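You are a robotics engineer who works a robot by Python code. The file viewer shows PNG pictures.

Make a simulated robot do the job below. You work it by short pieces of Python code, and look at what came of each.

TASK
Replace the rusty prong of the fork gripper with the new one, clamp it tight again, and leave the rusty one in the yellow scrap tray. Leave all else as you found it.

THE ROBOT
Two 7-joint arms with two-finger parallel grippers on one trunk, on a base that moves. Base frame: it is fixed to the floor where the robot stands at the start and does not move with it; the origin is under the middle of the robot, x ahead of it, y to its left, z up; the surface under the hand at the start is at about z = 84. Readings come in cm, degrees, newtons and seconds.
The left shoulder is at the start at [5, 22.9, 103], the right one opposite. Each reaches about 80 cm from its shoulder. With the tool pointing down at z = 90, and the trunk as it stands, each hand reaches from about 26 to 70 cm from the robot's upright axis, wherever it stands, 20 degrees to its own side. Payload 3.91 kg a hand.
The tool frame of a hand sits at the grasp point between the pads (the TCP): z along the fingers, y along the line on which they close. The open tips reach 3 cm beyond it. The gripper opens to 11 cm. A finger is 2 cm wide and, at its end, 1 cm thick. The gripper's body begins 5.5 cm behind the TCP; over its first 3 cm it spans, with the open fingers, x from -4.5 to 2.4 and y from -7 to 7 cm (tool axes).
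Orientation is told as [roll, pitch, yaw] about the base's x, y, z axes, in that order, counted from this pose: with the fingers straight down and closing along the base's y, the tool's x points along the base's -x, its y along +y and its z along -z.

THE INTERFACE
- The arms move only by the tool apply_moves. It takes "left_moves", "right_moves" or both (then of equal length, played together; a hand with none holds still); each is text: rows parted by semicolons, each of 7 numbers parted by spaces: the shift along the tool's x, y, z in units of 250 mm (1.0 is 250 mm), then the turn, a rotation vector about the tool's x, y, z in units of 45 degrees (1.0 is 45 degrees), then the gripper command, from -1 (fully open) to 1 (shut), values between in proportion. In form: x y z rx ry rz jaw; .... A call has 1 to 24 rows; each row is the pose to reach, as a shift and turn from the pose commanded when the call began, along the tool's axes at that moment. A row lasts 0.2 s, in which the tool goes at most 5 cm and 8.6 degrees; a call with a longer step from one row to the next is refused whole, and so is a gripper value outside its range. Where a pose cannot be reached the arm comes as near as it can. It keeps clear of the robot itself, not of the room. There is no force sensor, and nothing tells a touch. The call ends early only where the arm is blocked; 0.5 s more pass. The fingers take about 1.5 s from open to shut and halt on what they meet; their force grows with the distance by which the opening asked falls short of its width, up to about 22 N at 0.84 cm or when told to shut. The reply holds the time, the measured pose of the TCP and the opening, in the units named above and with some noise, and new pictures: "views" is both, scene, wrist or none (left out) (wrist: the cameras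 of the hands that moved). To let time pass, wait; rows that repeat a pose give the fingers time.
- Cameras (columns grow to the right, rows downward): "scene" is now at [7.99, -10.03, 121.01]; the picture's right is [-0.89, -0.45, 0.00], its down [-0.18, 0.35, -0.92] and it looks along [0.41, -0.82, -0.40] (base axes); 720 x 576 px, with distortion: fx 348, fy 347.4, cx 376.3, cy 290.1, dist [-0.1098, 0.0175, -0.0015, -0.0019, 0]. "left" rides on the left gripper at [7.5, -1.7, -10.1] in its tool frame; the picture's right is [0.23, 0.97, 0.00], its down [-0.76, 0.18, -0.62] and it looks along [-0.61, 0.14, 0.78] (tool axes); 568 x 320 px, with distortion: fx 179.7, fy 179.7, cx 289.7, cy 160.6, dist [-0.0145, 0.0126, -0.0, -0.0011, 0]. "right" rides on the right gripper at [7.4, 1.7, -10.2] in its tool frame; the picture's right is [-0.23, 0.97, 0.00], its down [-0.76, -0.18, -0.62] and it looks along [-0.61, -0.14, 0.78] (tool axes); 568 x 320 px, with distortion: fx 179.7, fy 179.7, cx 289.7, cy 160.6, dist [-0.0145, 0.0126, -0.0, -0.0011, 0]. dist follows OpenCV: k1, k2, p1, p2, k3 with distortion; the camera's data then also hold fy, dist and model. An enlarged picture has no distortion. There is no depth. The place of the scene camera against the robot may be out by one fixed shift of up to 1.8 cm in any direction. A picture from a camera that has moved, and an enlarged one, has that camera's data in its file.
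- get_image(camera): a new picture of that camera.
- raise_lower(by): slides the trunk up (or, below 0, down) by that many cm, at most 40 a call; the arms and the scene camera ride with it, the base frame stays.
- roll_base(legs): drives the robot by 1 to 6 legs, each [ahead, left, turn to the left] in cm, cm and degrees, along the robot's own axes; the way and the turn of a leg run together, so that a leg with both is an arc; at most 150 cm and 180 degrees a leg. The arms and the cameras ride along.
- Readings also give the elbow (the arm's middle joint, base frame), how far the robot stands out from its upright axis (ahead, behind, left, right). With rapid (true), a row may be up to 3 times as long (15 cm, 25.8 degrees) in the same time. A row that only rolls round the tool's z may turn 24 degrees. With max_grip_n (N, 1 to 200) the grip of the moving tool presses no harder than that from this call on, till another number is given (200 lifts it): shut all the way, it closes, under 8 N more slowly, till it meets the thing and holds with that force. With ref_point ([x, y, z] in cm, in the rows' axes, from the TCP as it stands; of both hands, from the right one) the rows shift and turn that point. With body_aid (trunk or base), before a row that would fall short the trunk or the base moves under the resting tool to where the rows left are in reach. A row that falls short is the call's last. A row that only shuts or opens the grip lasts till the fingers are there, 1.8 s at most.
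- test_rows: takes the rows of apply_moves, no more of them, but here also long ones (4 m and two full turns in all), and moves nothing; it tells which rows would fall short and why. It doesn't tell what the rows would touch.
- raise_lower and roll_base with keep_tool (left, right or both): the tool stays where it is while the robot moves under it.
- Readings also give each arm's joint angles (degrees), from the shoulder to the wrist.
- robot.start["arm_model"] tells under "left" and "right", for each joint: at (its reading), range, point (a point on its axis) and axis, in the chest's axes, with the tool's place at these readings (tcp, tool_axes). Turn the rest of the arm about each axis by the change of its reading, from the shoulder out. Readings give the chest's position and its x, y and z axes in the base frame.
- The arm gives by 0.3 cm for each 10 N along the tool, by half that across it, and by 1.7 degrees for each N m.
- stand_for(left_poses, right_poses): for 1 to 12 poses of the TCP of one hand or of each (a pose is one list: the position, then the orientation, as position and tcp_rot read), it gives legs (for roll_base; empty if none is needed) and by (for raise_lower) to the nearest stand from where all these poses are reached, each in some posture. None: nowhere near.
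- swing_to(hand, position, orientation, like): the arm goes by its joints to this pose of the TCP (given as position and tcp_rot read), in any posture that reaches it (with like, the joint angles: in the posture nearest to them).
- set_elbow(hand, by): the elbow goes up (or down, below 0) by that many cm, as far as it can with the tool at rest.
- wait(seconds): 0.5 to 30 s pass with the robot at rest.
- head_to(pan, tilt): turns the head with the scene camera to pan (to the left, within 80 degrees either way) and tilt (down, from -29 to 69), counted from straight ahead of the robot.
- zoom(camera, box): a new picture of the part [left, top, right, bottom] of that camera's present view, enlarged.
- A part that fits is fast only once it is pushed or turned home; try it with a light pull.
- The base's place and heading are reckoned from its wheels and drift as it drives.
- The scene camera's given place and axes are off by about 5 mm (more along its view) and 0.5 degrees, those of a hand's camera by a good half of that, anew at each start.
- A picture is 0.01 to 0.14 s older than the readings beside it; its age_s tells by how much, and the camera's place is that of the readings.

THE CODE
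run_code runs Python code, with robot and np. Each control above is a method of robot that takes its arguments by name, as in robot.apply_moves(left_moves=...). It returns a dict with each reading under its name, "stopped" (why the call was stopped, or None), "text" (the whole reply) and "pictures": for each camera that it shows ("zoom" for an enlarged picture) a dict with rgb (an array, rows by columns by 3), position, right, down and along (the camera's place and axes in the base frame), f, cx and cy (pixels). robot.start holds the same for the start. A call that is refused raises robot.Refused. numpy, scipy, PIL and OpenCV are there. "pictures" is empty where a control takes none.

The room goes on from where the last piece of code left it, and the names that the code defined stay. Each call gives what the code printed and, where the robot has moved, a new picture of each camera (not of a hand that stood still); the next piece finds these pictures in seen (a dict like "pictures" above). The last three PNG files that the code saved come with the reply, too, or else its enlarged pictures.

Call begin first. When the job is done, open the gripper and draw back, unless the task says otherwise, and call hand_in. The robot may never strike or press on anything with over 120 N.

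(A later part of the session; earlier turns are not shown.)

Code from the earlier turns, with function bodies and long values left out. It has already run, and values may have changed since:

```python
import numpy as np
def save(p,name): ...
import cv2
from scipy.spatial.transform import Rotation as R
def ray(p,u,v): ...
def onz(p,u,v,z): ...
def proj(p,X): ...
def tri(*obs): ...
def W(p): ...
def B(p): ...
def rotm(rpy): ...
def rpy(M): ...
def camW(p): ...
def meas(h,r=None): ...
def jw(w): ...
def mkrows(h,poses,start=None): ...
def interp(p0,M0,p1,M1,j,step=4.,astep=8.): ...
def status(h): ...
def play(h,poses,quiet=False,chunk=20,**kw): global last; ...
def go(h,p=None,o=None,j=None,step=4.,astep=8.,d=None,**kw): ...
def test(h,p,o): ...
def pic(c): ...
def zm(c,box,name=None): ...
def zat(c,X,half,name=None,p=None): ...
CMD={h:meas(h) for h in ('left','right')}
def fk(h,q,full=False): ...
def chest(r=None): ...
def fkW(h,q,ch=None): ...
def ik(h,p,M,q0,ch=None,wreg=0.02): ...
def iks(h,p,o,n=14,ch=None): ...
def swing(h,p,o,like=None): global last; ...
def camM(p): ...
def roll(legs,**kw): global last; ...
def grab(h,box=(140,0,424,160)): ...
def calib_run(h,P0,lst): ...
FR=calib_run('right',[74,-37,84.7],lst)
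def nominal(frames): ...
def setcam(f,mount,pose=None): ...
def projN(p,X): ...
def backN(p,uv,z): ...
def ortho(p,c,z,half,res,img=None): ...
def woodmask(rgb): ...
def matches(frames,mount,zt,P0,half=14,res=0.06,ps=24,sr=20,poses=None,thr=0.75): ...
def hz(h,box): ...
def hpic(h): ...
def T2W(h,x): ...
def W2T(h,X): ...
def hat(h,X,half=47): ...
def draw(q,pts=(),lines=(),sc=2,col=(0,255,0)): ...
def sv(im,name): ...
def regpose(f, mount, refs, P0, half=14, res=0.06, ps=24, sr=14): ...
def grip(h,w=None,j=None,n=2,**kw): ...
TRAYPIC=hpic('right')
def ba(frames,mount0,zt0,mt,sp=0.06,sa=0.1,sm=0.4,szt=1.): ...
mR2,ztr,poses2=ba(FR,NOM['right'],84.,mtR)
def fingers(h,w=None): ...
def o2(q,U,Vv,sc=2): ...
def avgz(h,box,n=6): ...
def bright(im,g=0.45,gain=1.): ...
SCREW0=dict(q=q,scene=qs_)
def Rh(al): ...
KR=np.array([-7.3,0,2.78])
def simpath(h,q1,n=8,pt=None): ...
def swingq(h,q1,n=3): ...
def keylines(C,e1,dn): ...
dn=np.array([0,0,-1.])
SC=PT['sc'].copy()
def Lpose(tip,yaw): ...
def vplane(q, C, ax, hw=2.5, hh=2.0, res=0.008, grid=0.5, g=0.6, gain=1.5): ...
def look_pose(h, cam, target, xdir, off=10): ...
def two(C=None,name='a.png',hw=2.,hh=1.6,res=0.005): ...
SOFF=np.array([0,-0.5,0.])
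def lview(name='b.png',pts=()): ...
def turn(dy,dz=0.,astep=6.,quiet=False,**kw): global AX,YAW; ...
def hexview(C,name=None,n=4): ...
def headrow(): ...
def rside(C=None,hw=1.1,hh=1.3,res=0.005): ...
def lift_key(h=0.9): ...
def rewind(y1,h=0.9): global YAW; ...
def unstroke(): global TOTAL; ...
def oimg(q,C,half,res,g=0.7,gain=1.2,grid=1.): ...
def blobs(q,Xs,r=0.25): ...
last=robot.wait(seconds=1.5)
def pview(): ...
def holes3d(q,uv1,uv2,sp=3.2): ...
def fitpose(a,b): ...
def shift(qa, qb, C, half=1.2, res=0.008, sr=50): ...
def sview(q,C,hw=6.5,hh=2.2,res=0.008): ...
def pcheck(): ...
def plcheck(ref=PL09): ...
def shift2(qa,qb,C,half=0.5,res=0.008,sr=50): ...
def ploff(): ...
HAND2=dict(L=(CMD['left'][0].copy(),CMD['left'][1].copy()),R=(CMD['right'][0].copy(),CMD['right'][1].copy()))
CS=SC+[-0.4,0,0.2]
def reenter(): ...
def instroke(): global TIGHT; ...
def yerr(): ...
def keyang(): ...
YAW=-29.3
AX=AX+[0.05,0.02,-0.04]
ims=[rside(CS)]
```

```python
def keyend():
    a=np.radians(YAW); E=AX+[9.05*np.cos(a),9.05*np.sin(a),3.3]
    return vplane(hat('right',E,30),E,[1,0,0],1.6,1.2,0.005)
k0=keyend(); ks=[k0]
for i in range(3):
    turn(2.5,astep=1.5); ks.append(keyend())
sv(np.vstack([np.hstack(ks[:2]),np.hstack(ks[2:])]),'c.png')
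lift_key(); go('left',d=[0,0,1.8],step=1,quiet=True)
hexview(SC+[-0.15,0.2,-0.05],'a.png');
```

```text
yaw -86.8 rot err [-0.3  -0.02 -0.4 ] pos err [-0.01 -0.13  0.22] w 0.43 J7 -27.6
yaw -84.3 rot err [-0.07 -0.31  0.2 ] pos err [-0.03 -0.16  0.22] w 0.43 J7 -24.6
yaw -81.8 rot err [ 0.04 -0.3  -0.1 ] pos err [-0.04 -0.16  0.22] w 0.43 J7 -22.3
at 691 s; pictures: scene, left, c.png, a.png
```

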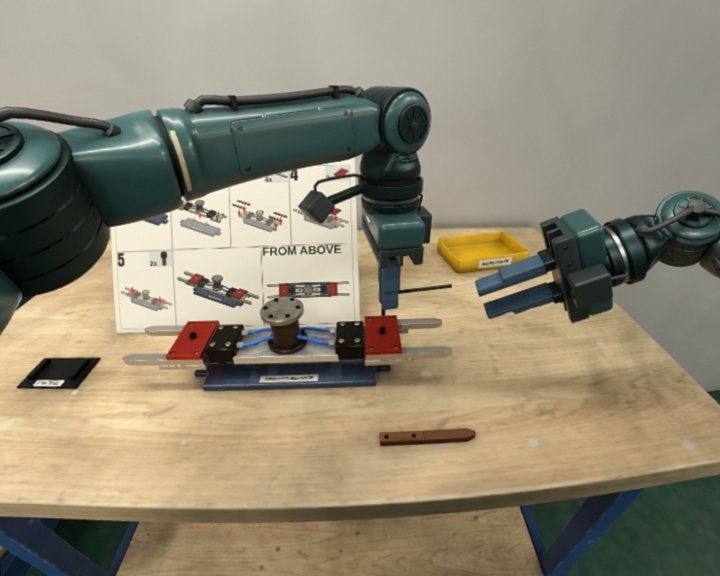

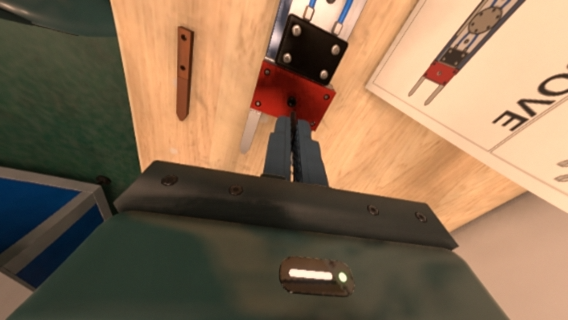

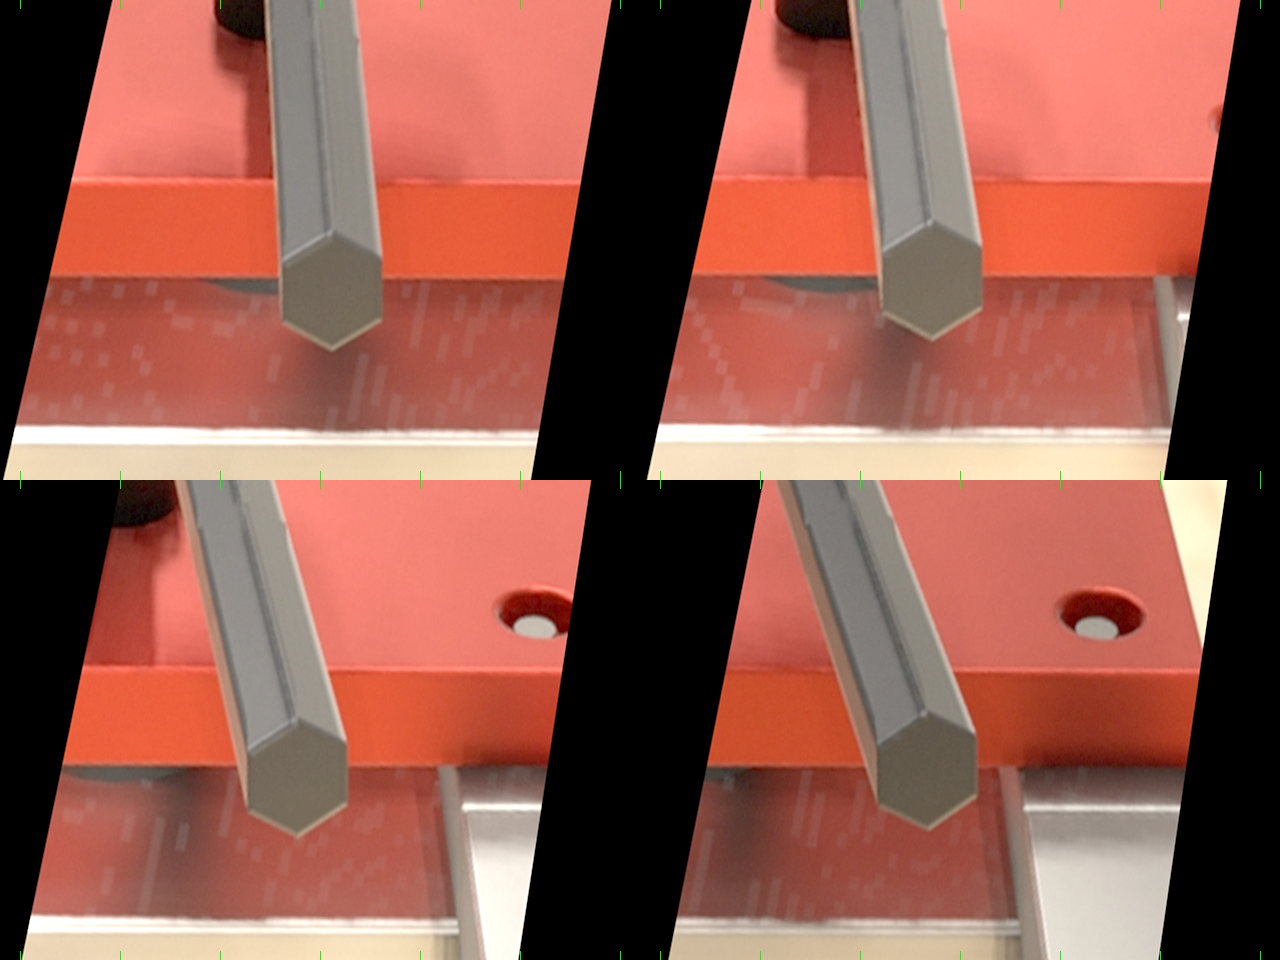

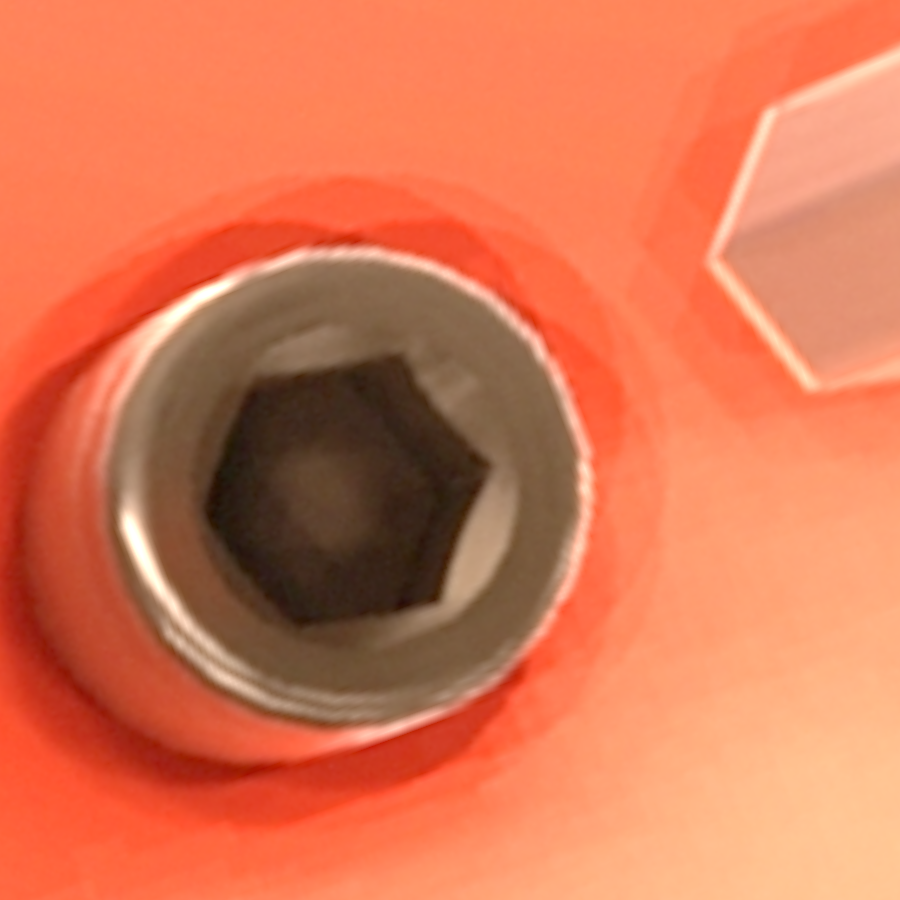

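```python
go('left',*Lpose(AX+[0,0,8],YAW),step=2,quiet=True)
def headz(q,name=None,C=SC,r=0.002):
    q=dict(q); q['position']=q['position']+SOFF
    # pins: bright tops, located on their own plane
    zp=90.42; Pn=[]
    for dx,dy in ((-3.05,1.6),(-3.05,-1.6),(3.05,1.6),(3.05,-1.6)):
        c=np.array([C[0]+dx,C[1]+dy,zp]); im,G=ortho(q,c,zp,0.9,0.005); im=im.astype(float)
        m=(im[...,2]/np.maximum(im[...,0],15)>0.6)&(im[...,2]>35)
        n,lab,st,cen=cv2.connectedComponentsWithStats(m.astype(np.uint8))
        ks=[k for k in range(1,n) if 800<st[k,4]<5000 and st[k,2]<80 and st[k,3]<80]
        if not ks: Pn.append([np.nan]*3); continue
        k=min(ks,key=lambda k:np.hypot(*(cen[k]-180))); P=G[lab==k]
        Pn.append([P[:,0].max()-0.15,P[:,1].mean(),zp])
    return q,np.array(Pn)
s=pic('scene'); u,v=proj(s,SC); now=avgz('scene',[u-32,v-24,u+32,v+27],8)
outs=[]
for q in (SCREW0['scene'],now):
    q2,Pn=headz(q); print(q['position'],Pn[:,:2].ravel()); c=np.nanmean(Pn,0); print(c)
    outs.append(vplane(q2,c+[0,0,0.3],[0,-1,0],2.2,3.2,0.006,g=0.55,gain=2))
sv(np.hstack(outs),'a.png')
```

```text
[ 24.04  -8.78 119.15] [ 58.15 -10.4   58.17 -13.61  64.42 -10.39  64.45 -13.6 ]
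[ 61.3  -12.    90.42]
[ 24.05  -8.77 120.65] [ 58.1  -10.42  58.11 -13.63  64.35 -10.44  64.37 -13.66]
[ 61.24 -12.04  90.42]
at 692 s; pictures: scene, left, a.png
```

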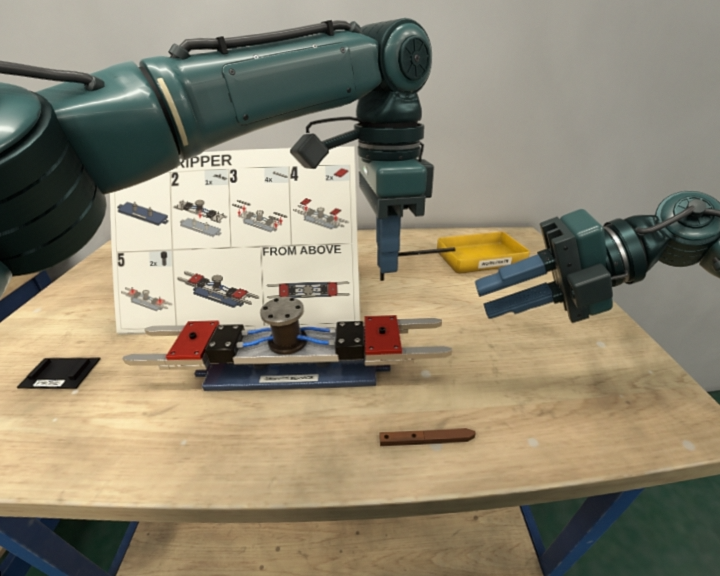

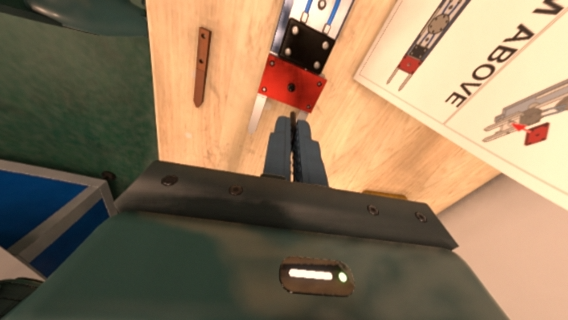

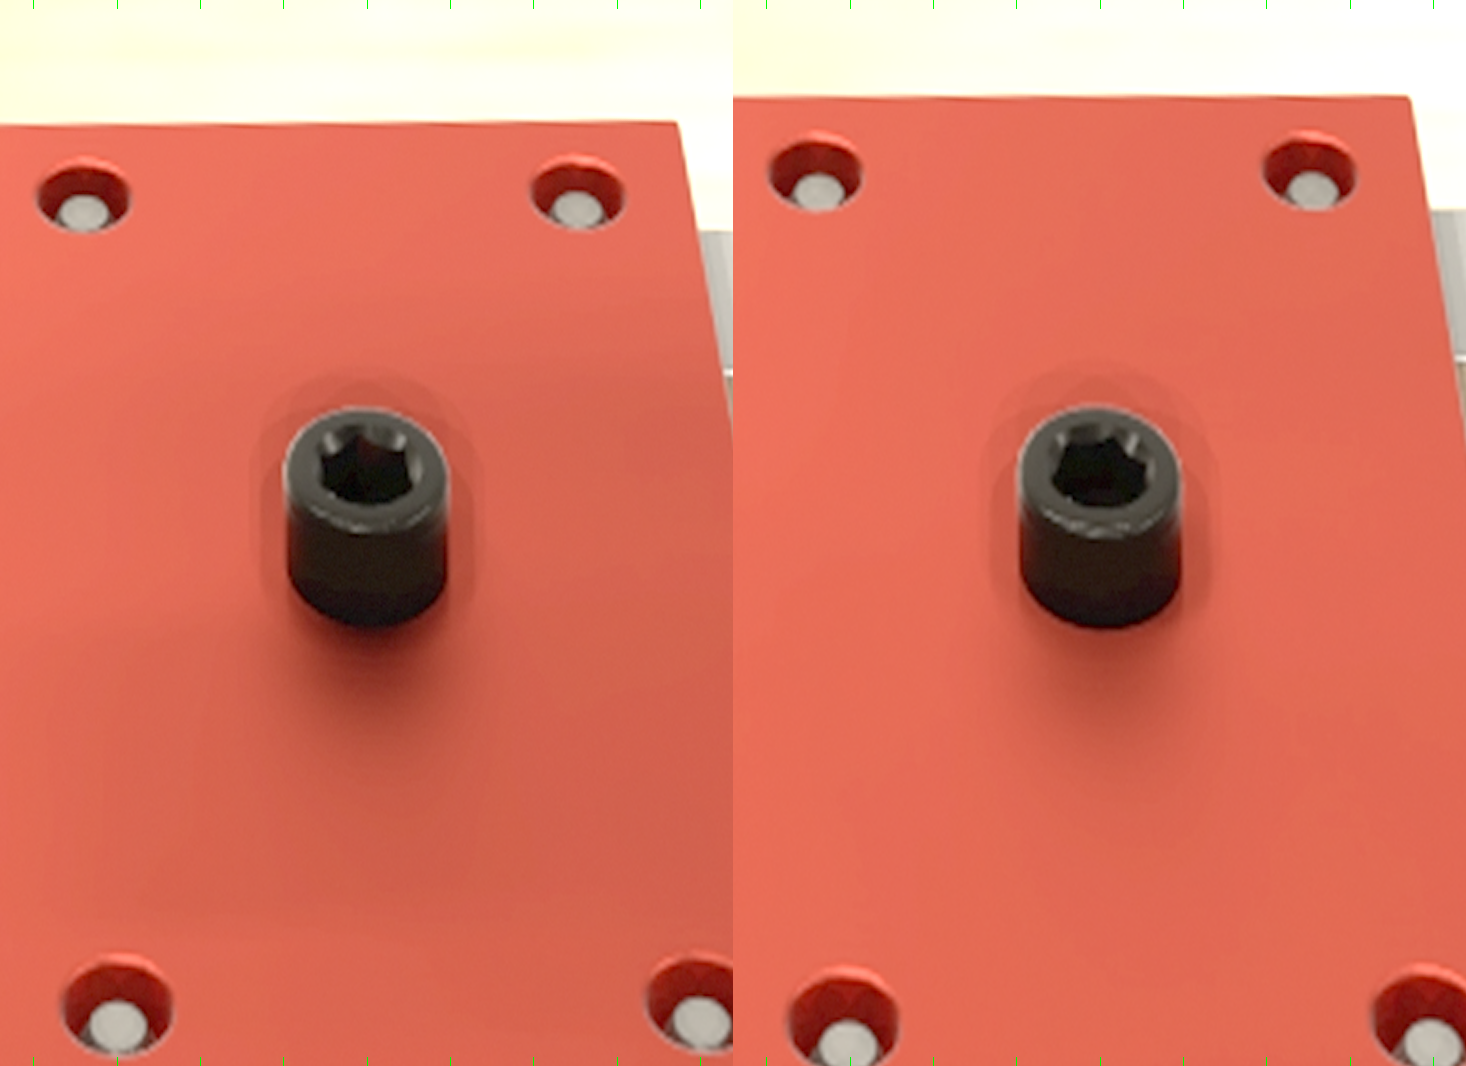

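```python
YAW=-81.
go('left',*Lpose(AX+[0,0,2.7],YAW),step=2,quiet=True)
go('left',*Lpose(AX+[0,0,0.65],YAW),step=0.5)
two(SC); lview();
```

```text
left at [ 61.82 -12.67  95.83] rpy [ -0.1   0.1 -80.9] err [ 0.07 -0.21 -0.  ] 0.2deg w 0.43 J [108.7, -1.3, -100.4, 59.6, 111.4, -90.6, -21.8] t 694.0
at 694 s; pictures: scene, left, a.png, b.png
```

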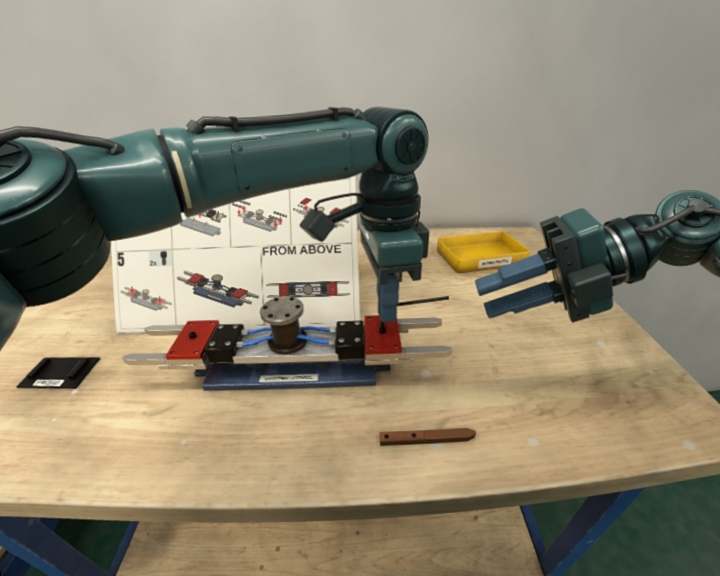

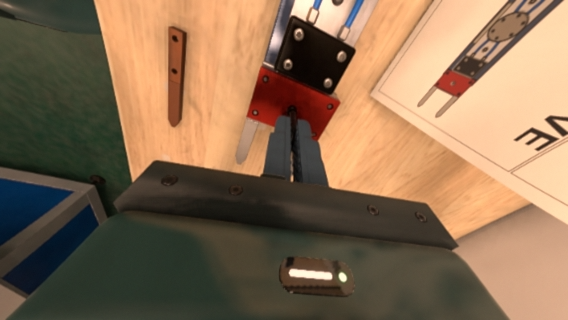

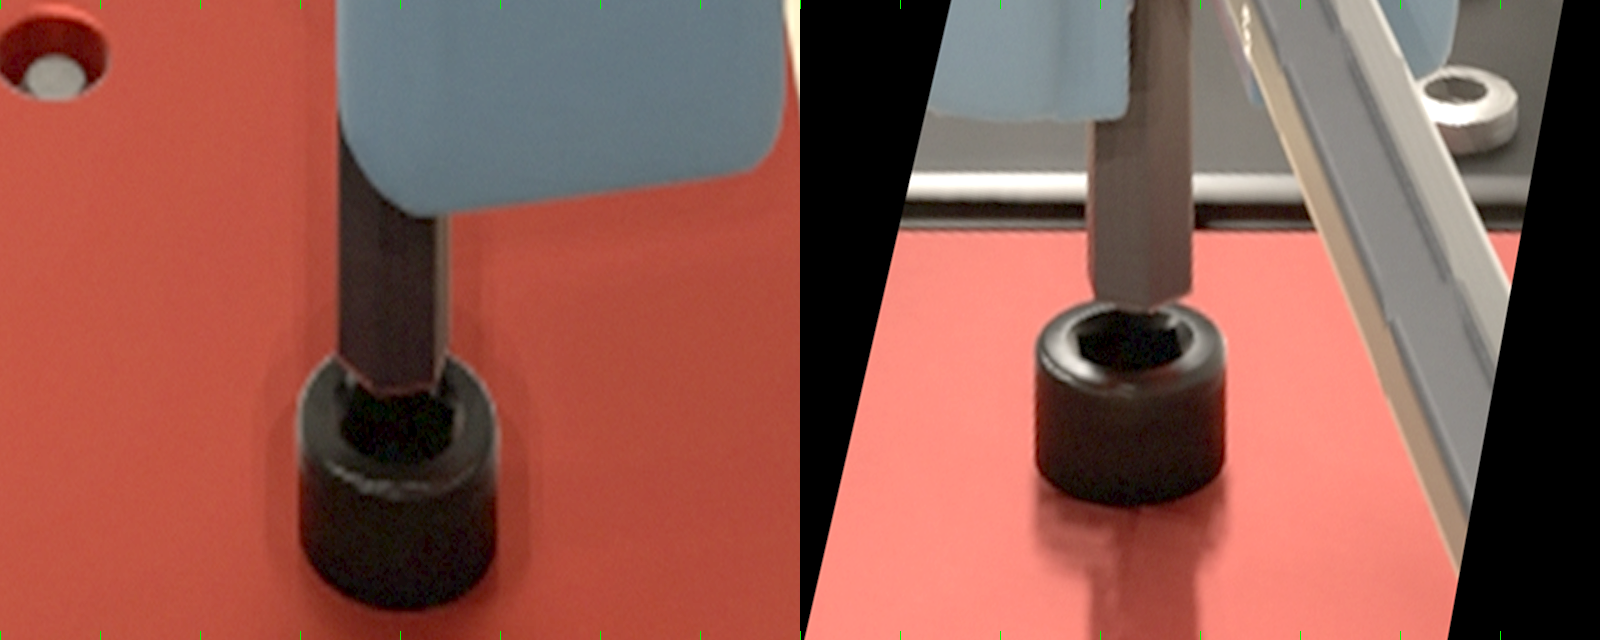

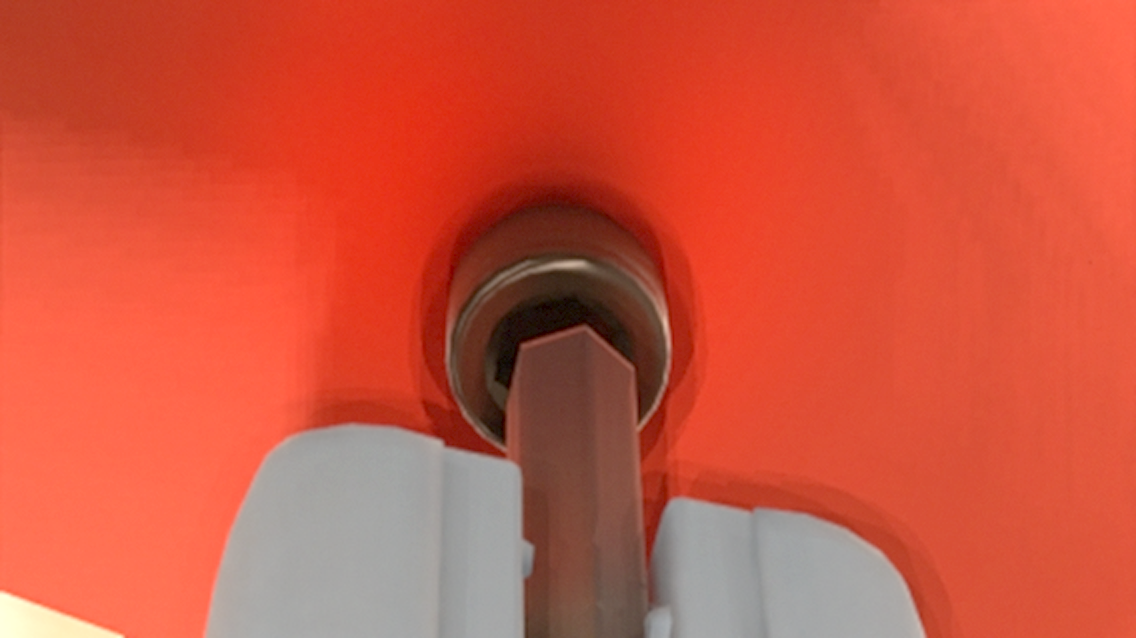

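```python
AX=AX+[-0.04,-0.02,0.0]
go('left',*Lpose(AX+[0,0,0.5],YAW),step=0.2,quiet=True)
go('left',*Lpose(AX,YAW),step=0.12)
ks=[keyend()]
if meas('left')[0][2]-CMD['left'][0][2]<0.3:
    for i in range(14):
        if not turn(-3,astep=1.5): break
        if i%2==1: ks.append(keyend())
        if last['left_gripper_width']>0.5 or yerr()>0.9: ks.append(keyend()); break
ks=[k[120:440,120:520] for k in ks]; ks=(ks+[ks[0]*0]*8)[:8]
sv(np.vstack([np.hstack(ks[:4]),np.hstack(ks[4:])]),'c.png'); lview();
```

```text
left at [ 61.72 -12.61  95.31] rpy [ -0.    0.1 -80.9] err [ 0.   -0.13  0.13] 0.1deg w 0.43 J [108.8, -1.2, -101.7, 60.2, 112.2, -89.4, -21.7] t 695.7
yaw -84.0 rot err [ 0.11 -0.09  0.2 ] pos err [-0.   -0.13  0.12] w 0.43 J7 -24.4
yaw -87.0 rot err [ 0.21 -0.19  0.3 ] pos err [ 0.01 -0.22  0.31] w 0.43 J7 -27.1
yaw -90.0 rot err [0.  0.  0.4] pos err [ 0.03 -0.21  0.31] w 0.43 J7 -30.1
yaw -93.0 rot err [-0.19  0.21  0.2 ] pos err [ 0.05 -0.19  0.31] w 0.43 J7 -33.0
yaw -96.0 rot err [-0.28  0.23  0.1 ] pos err [-0.02 -0.19  0.06] w 0.43 J7 -36.2
yaw -99.0 rot err [-0.11 -0.08  0.3 ] pos err [-0.09 -0.26  0.09] w 0.43 J7 -38.6
yaw -102.0 rot err [-0.08  0.12  0.4 ] pos err [-0.07 -0.25  0.09] w 0.43 J7 -41.4
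yaw -105.0 rot err [-0.17  0.15  0.4 ] pos err [-0.07 -0.24  0.09] w 0.43 J7 -44.7
yaw -108.0 rot err [-0.16  0.16  0.3 ] pos err [-0.01 -0.19 -0.  ] w 0.43 J7 -47.7
yaw -111.0 rot err [-0.15  0.16  0.6 ] pos err [-0.03 -0.2  -0.  ] w 0.44 J7 -50.2
yaw -114.0 rot err [0.03 0.31 0.5 ] pos err [-0.01 -0.2  -0.  ] w 0.44 J7 -53.3
yaw -117.0 rot err [-0.18  0.09  0.4 ] pos err [ 0.03 -0.1   0.09] w 0.44 J7 -56.0
yaw -120.0 rot err [-0.17  0.1   0.5 ] pos err [ 0.04 -0.11  0.09] w 0.44 J7 -58.9
yaw -123.0 rot err [-0.14 -0.03  0.7 ] pos err [ 0.02 -0.11  0.09] w 0.44 J7 -61.5
at 705 s; pictures: scene, left, c.png, b.png
```

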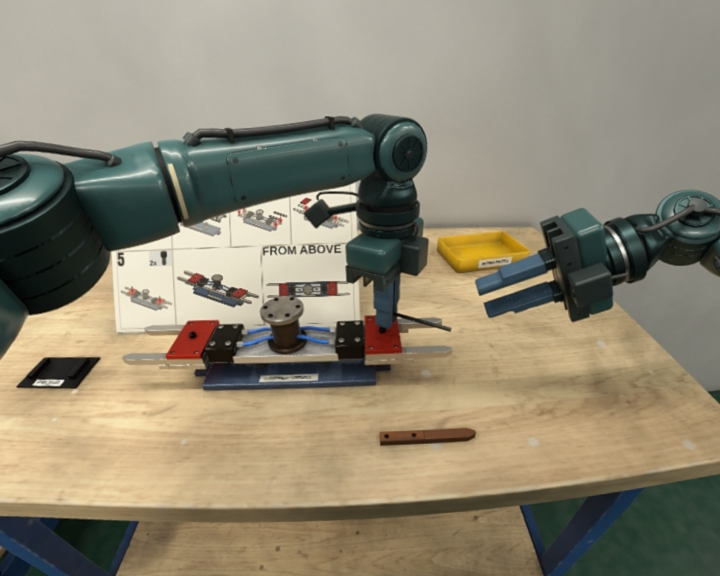

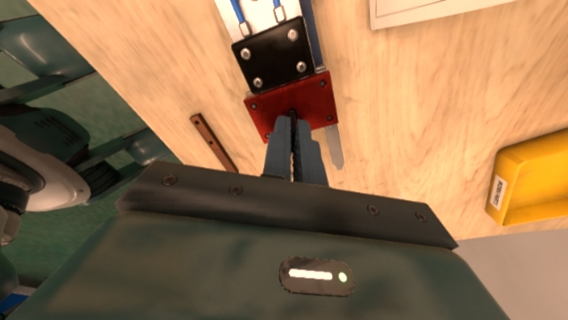

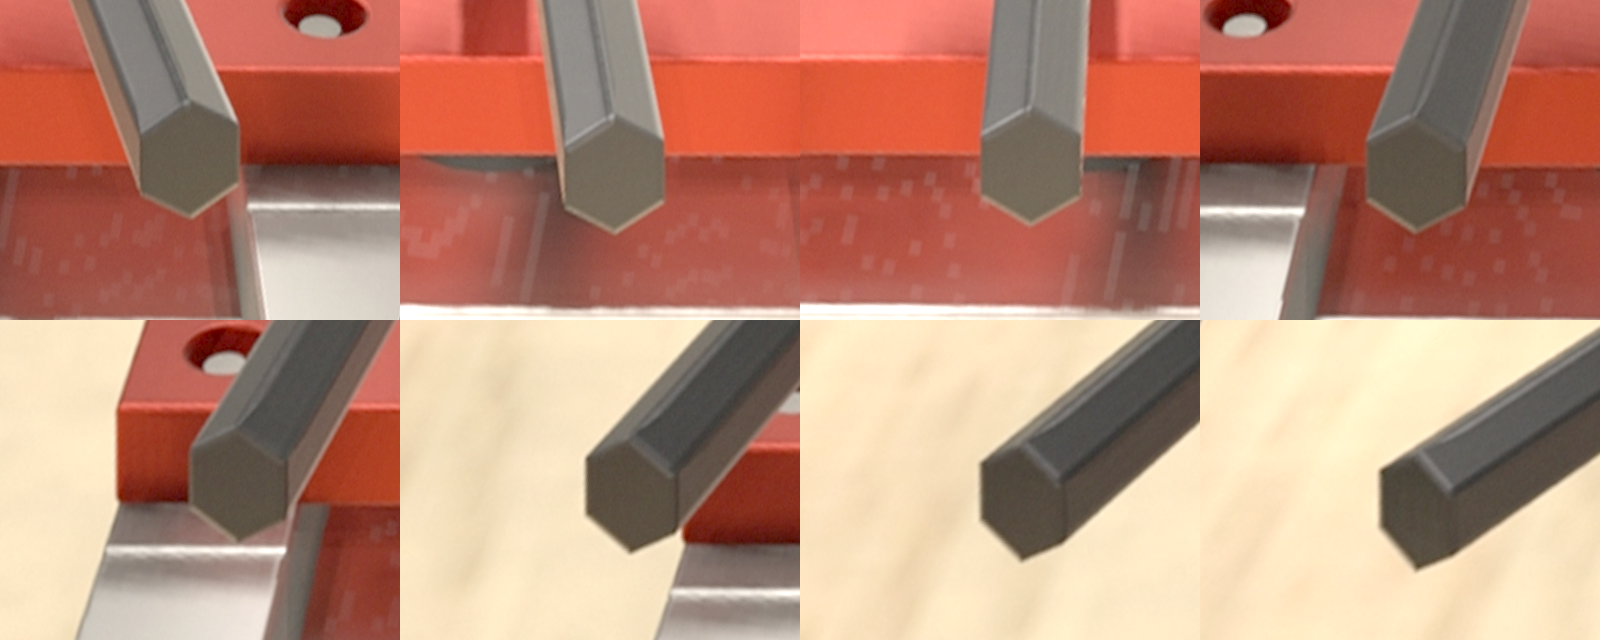

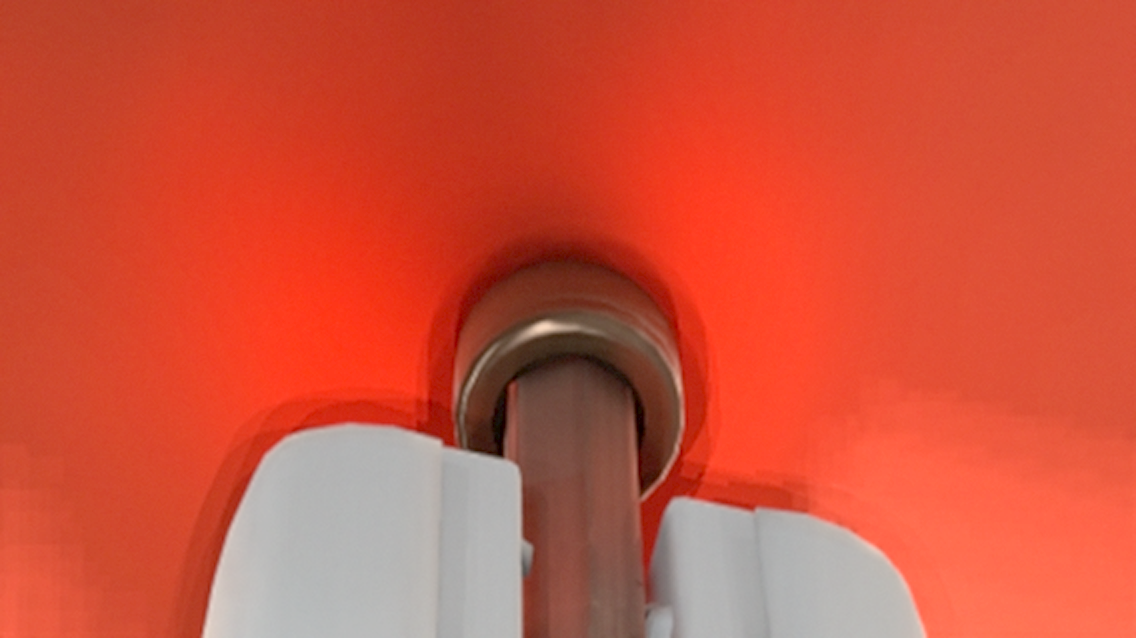

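```python
turn(8,astep=2); lift_key(); go('left',d=[0,0,1.8],step=1,quiet=True)
hexview(SC+[-0.1,0.25,-0.05],'a.png')
go('left',*Lpose(AX+[0,0,5],YAW),step=2,quiet=True)
go('left',*Lpose(AX+[0,0,5],-15),quiet=True)
go('left',HAND2['L'][0]+[3,0,0],HAND2['L'][1],step=3,quiet=True)
go('left',HAND2['L'][0],step=1)
q=hat('right',SC+[0,0,-1],47); sv(vplane(q,np.array([61.5,-14.4,89.8]),[1,0,0],4.6,2.4,0.008),'b.png')
go('right',HAND2['R'][0]-HAND2['R'][1][:,2]*8,HAND2['R'][1],step=2,quiet=True)
go('right',HAND2['R'][0]-HAND2['R'][1][:,2]*1.5,step=2,quiet=True)
go('right',HAND2['R'][0],step=0.5)
q=hz('right',[230,90,350,190]); sv(draw(q,lines=fingers('right')+keylines(T2W('right',KR),CMD['right'][1][:,0],dn)),'c.png')
```

```text
yaw -115.0 rot err [ 0.31 -0.04 -0.1 ] pos err [ 0.01 -0.14  0.09] w 0.43 J7 -54.4
left at [ 51.35 -10.19 104.28] rpy [  0.2   0.  -15. ] err [-0.06 -0.16  0.08] 0.2deg w 0.43 J [126.8, 9.1, -101.4, 84.6, 126.4, -89.5, 56.4] t 714.1
right at [ 57.34 -14.56 103.03] rpy [-89.8  -0.1 165. ] err [0.01 0.01 0.03] 0.2deg w 2.47 J [78.9, 57.5, -78.6, 112.9, -16.2, 20.7, 12.3] t 717.6
at 718 s; pictures: scene, right, left, a.png, b.png, c.png
```

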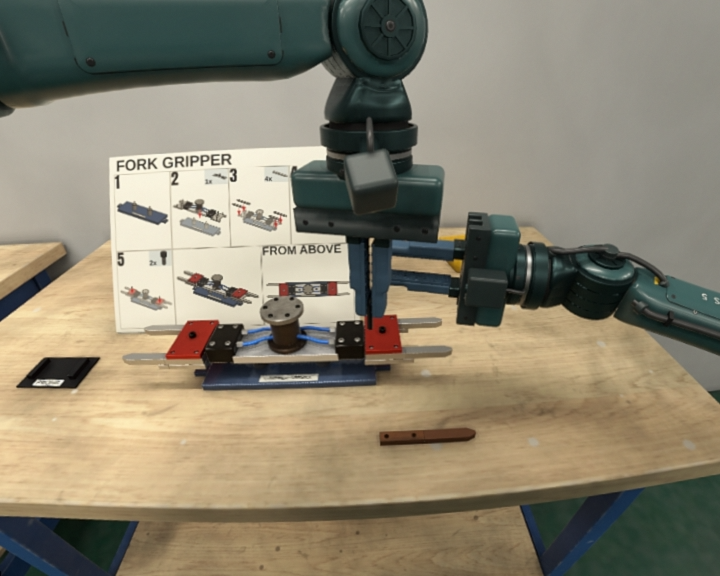

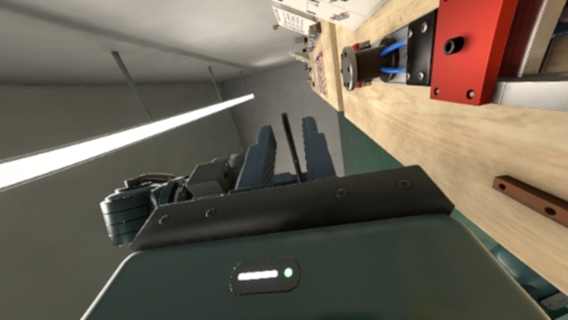

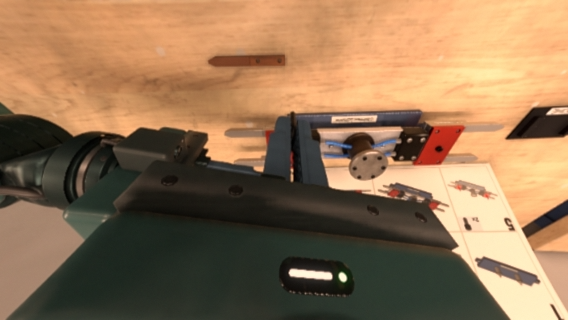

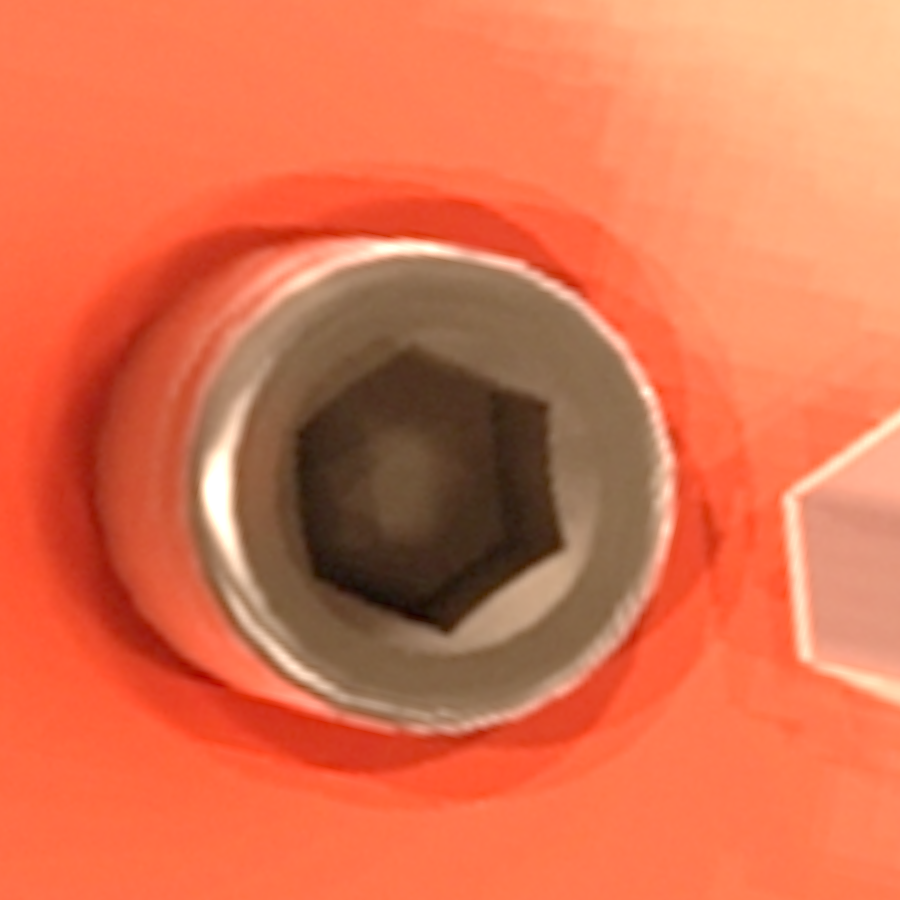

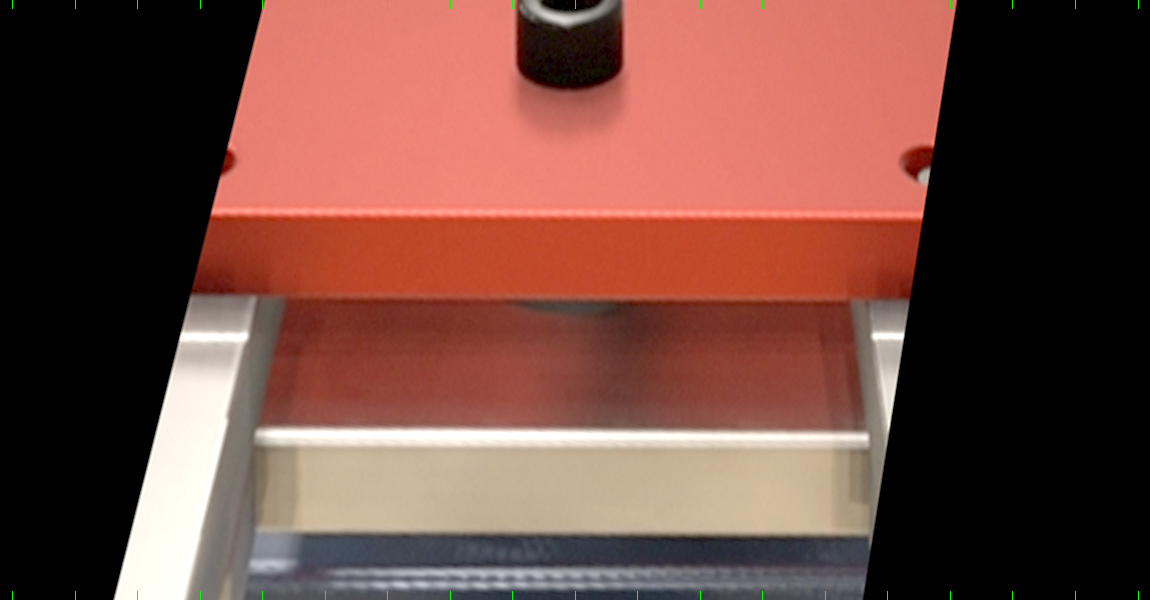

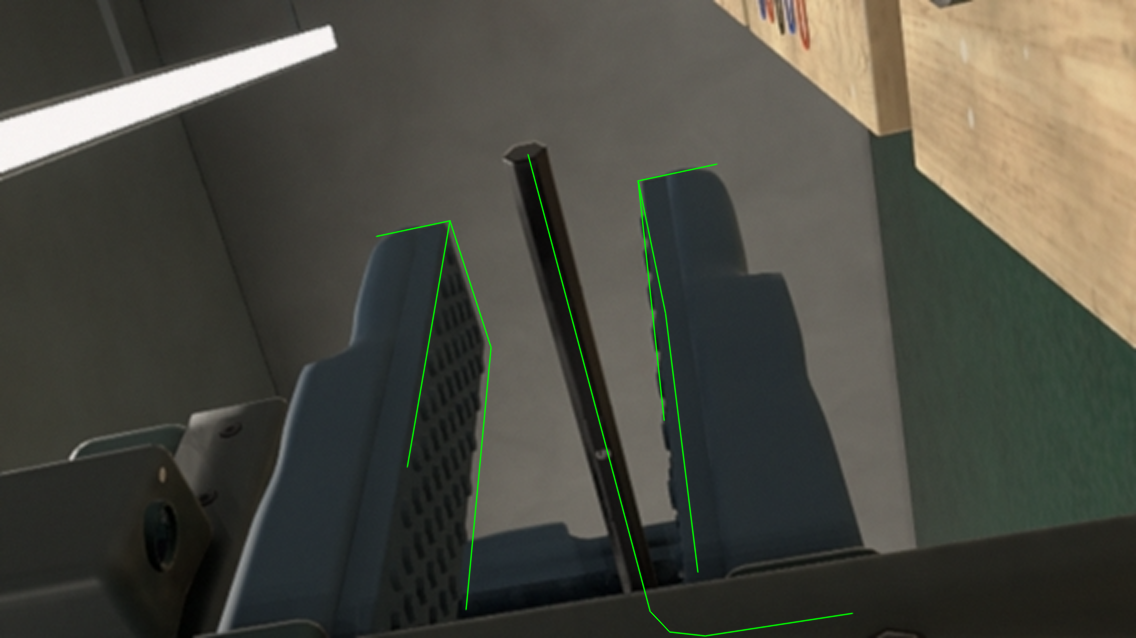

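```python
go('right',CMD['right'][0]+CMD['right'][1]@np.array([0,0,0.08]),quiet=True)
grip('right',1.0,quiet=True); grip('right',j=1,n=4)
grip('left',2.5,n=4,quiet=True)
go('left',d=[0,0,5],step=1.5,quiet=True)
go('left',[46,22,109],[0,0,0],step=4)
go('right',[57,-22,106],step=3,quiet=True)
go('right',[58,-38,104],[0,0,165],step=3,quiet=True)
go('right',[54,-39,105],[0,0,90],step=3)
s=zat('scene',T2W('right',[-4,0,3]),70,'a.png')
```

```text
right at [ 57.44 -14.45 103.06] rpy [-89.8  -0.1 164.9] err [0.09 0.04 0.06] 0.2deg w 0.44 J [79.0, 57.4, -78.7, 112.9, -16.3, 20.5, 12.3] t 720.0
left at [ 46.08  21.74 109.22] rpy [-0.3 -0.2 -0.3] err [ 0.08 -0.26  0.22] 0.5deg w 2.45 J [140.2, 61.7, -105.3, 106.7, 121.6, -110.6, 47.4] t 725.0
right at [ 54.   -38.98 105.02] rpy [ 0.3  0.  90.2] err [-0.    0.02  0.02] 0.4deg w 0.44 J [131.3, 55.4, -109.4, 95.0, -65.9, 103.6, 128.4] t 731.4
at 731 s; pictures: scene, right, left, a.png
```

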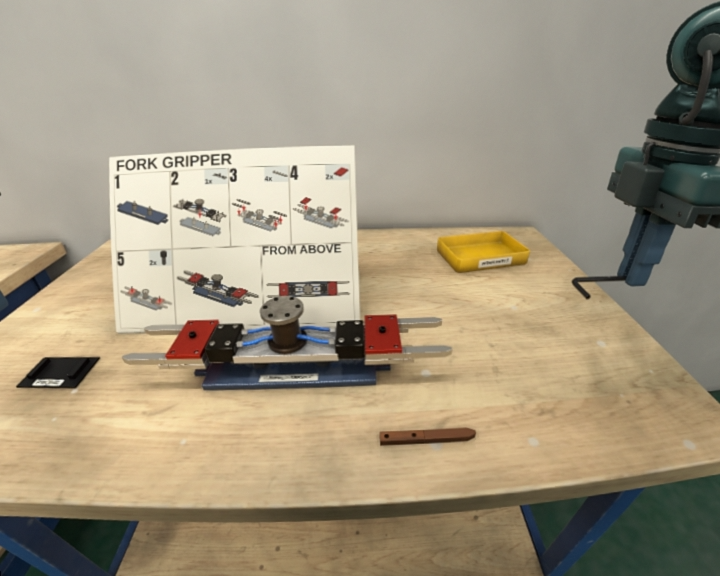

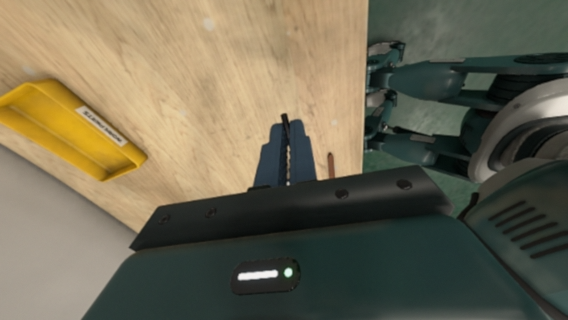

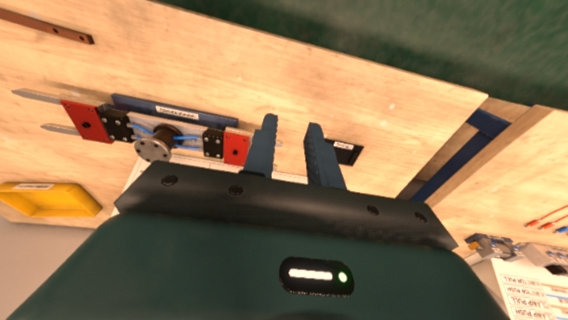

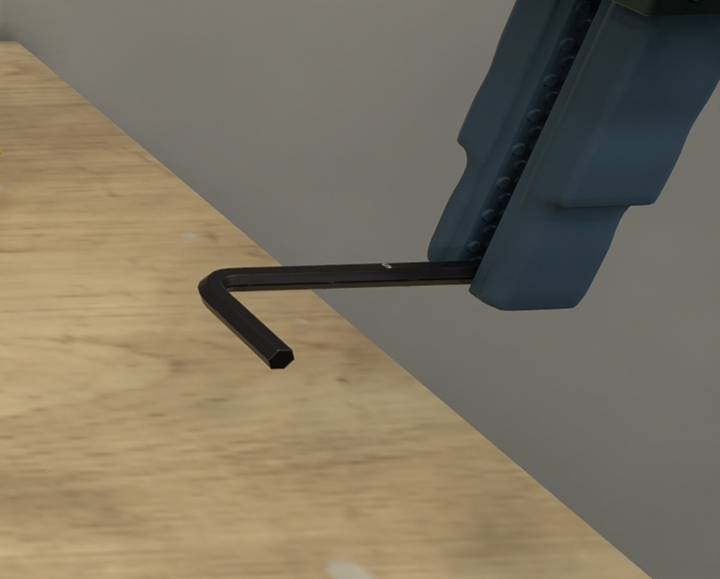

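```python
s=camW(seen['scene']); s['position']=s['position']+SOFF; rr=hpic('right')
for a,b in (((187,36),(529,251)),((255,175),(458,256)),((186,188),(437,236)),((81,71),(502,231))):
    print(tri((TRAYPIC,*a),(s,*b)))
for hd in (50,60,70):
    a=np.radians(hd); ch=(np.array([10.5,-25,104.]),R.from_euler('z',hd,degrees=True).as_matrix())
    print('heading',hd)
    for p,o in (([93,-38,88.5],R.from_euler('y',-8,degrees=True).as_matrix()@rotm([0,0,100])),([81,-40.4,87],rotm([0,0,97])),([49,-17,87],rotm([0,0,90]))):
        q,e=ik('right',p,o,np.array([100,70,-110,50,-80,85,110.]),ch); print(np.round(q),'%.2f'%e,fkW('right',q,ch)[2][3])
```

```text
(array([ 89.82, -47.02,  87.9 ]), [0.734, 0.734])
(array([ 87.59, -30.02,  87.89]), [0.662, 0.662])
(array([ 99.51, -27.9 ,  87.33]), [0.581, 0.581])
(array([102.12, -45.27,  87.29]), [0.758, 0.758])
heading 50
[ 95.  70. -89.  36. -96.  87.  96.] 0.00 [ 61.09 -44.49 105.09]
[ 37.  96. -39.  78. -85.  89. 117.] 0.00 [ 55.11 -55.66 106.31]
[ 143.   62. -147.  122.  -65.   72.  172.] 9.44 [ 58.76 -44.97 115.23]
heading 60
[  79.   87.  -68.   45. -100.   89.   97.] 0.00 [ 61.24 -44.71 104.08]
[ 54. 112. -68.  81. -75.  80. 113.] 0.00 [ 54.36 -53.56 110.52]
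[ -5. 147. -14. 142. -49.  37. 172.] 2.90 [ 49.81 -37.32 129.5 ]
heading 70
[ 49. 106. -66.  47. -74.  78.  93.] 0.00 [ 60.72 -42.73 108.91]
[ 46. 127. -81.  81. -59.  68. 103.] 0.00 [ 53.87 -48.46 116.11]
[  5. 147. -31. 144. -51.  39. 172.] 3.31 [ 50.19 -34.84 129.49]
at 731 s; pictures: none, as the robot has not moved
```

```python
ch=(np.array([10.5,-25,104.]),R.from_euler('z',50,degrees=True).as_matrix())
q,e=ik('right',[49,-17,87],rotm([0,0,-90]),np.array([130,50,-120,120,-70,85,0.]),ch); print(np.round(q),e,fkW('right',q,ch)[2][3])
roll([[0,0,25],[-7.2,-15.1,0],[0,0,25]])
last=robot.head_to(pan=-62,tilt=30)
```

```text
[ 99.  70. -95. 137. -85.  90.  27.] 0.0006251313765038384 [ 61.04 -44.54 105.87]
stopped None chest [ 10.15 -24.82 104.11] 49.84744458607269 [49.2, 29.5, 56.0, 54.3]
left at [ 10.34  21.72 109.13] rpy [-0.1 -0.2 49.6] err [ 0.14 -0.12  0.13] 0.3deg w 2.45 J [140.2, 61.6, -105.3, 106.7, 121.6, -110.7, 47.4] t 736.1
right at [ 61.74 -11.36 105.01] rpy [ -0.1  -0.2 139.9] err [-0.18  0.12  0.01] 0.3deg w 0.44 J [131.3, 55.8, -109.3, 95.2, -66.1, 103.3, 128.4] t 736.1
at 738 s; pictures: scene, right, left
```

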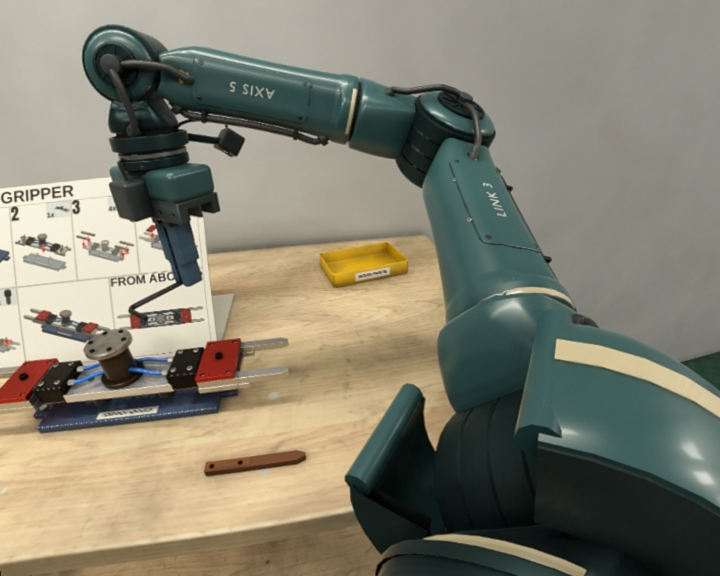

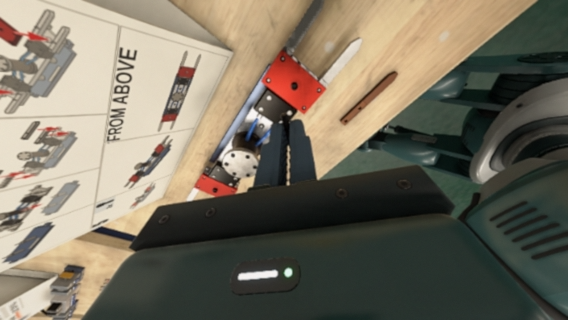

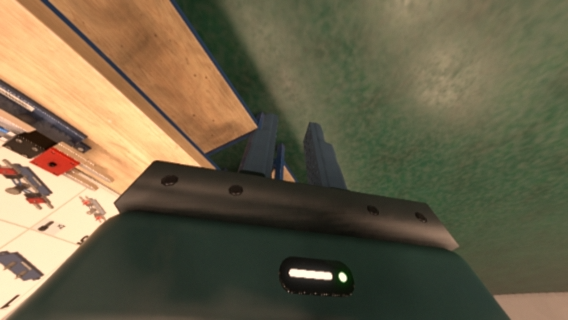

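```python
go('right',[66,-25,102],[0,0,135],step=3)
test('right',[81,-40.4,92],[0,0,97.3])
go('right',[76,-37,96],[0,0,110],step=3)
go('right',[81,-40.4,91],[0,0,97.3],step=2)
print(W(last['right_elbow']))
f=grab('right'); x,n,e=regpose(f,mR2,[setcam(FR[i],mR2,poses2[i]) for i in (2,4,11,14)],[78,-38],sr=25); print(x,n,e)
```

```text
right at [ 65.77 -25.01 101.96] rpy [ -0.2  -0.2 135.4] err [-0.23 -0.01 -0.04] 0.5deg w 0.44 J [135.4, 80.5, -108.5, 105.3, -75.5, 113.1, 121.0] t 739.2
every row is in reach
right at [ 75.91 -36.81  95.92] rpy [  0.   -0.2 110.1] err [-0.09  0.19 -0.08] 0.2deg w 0.44 J [128.9, 93.1, -107.0, 89.2, -92.4, 111.7, 115.7] t 740.9
right at [ 80.97 -40.26  90.79] rpy [-0.1 -0.1 97.1] err [-0.03  0.14 -0.21] 0.2deg w 0.44 J [122.4, 92.1, -110.4, 76.0, -94.0, 101.2, 116.5] t 742.2
[ 55.21 -55.12 103.97]
[-0.21 -0.06 -0.17  0.05 -0.21  0.19] 109 0.009373777219316537
at 742 s; pictures: scene, right, 1152_zoom.png
```

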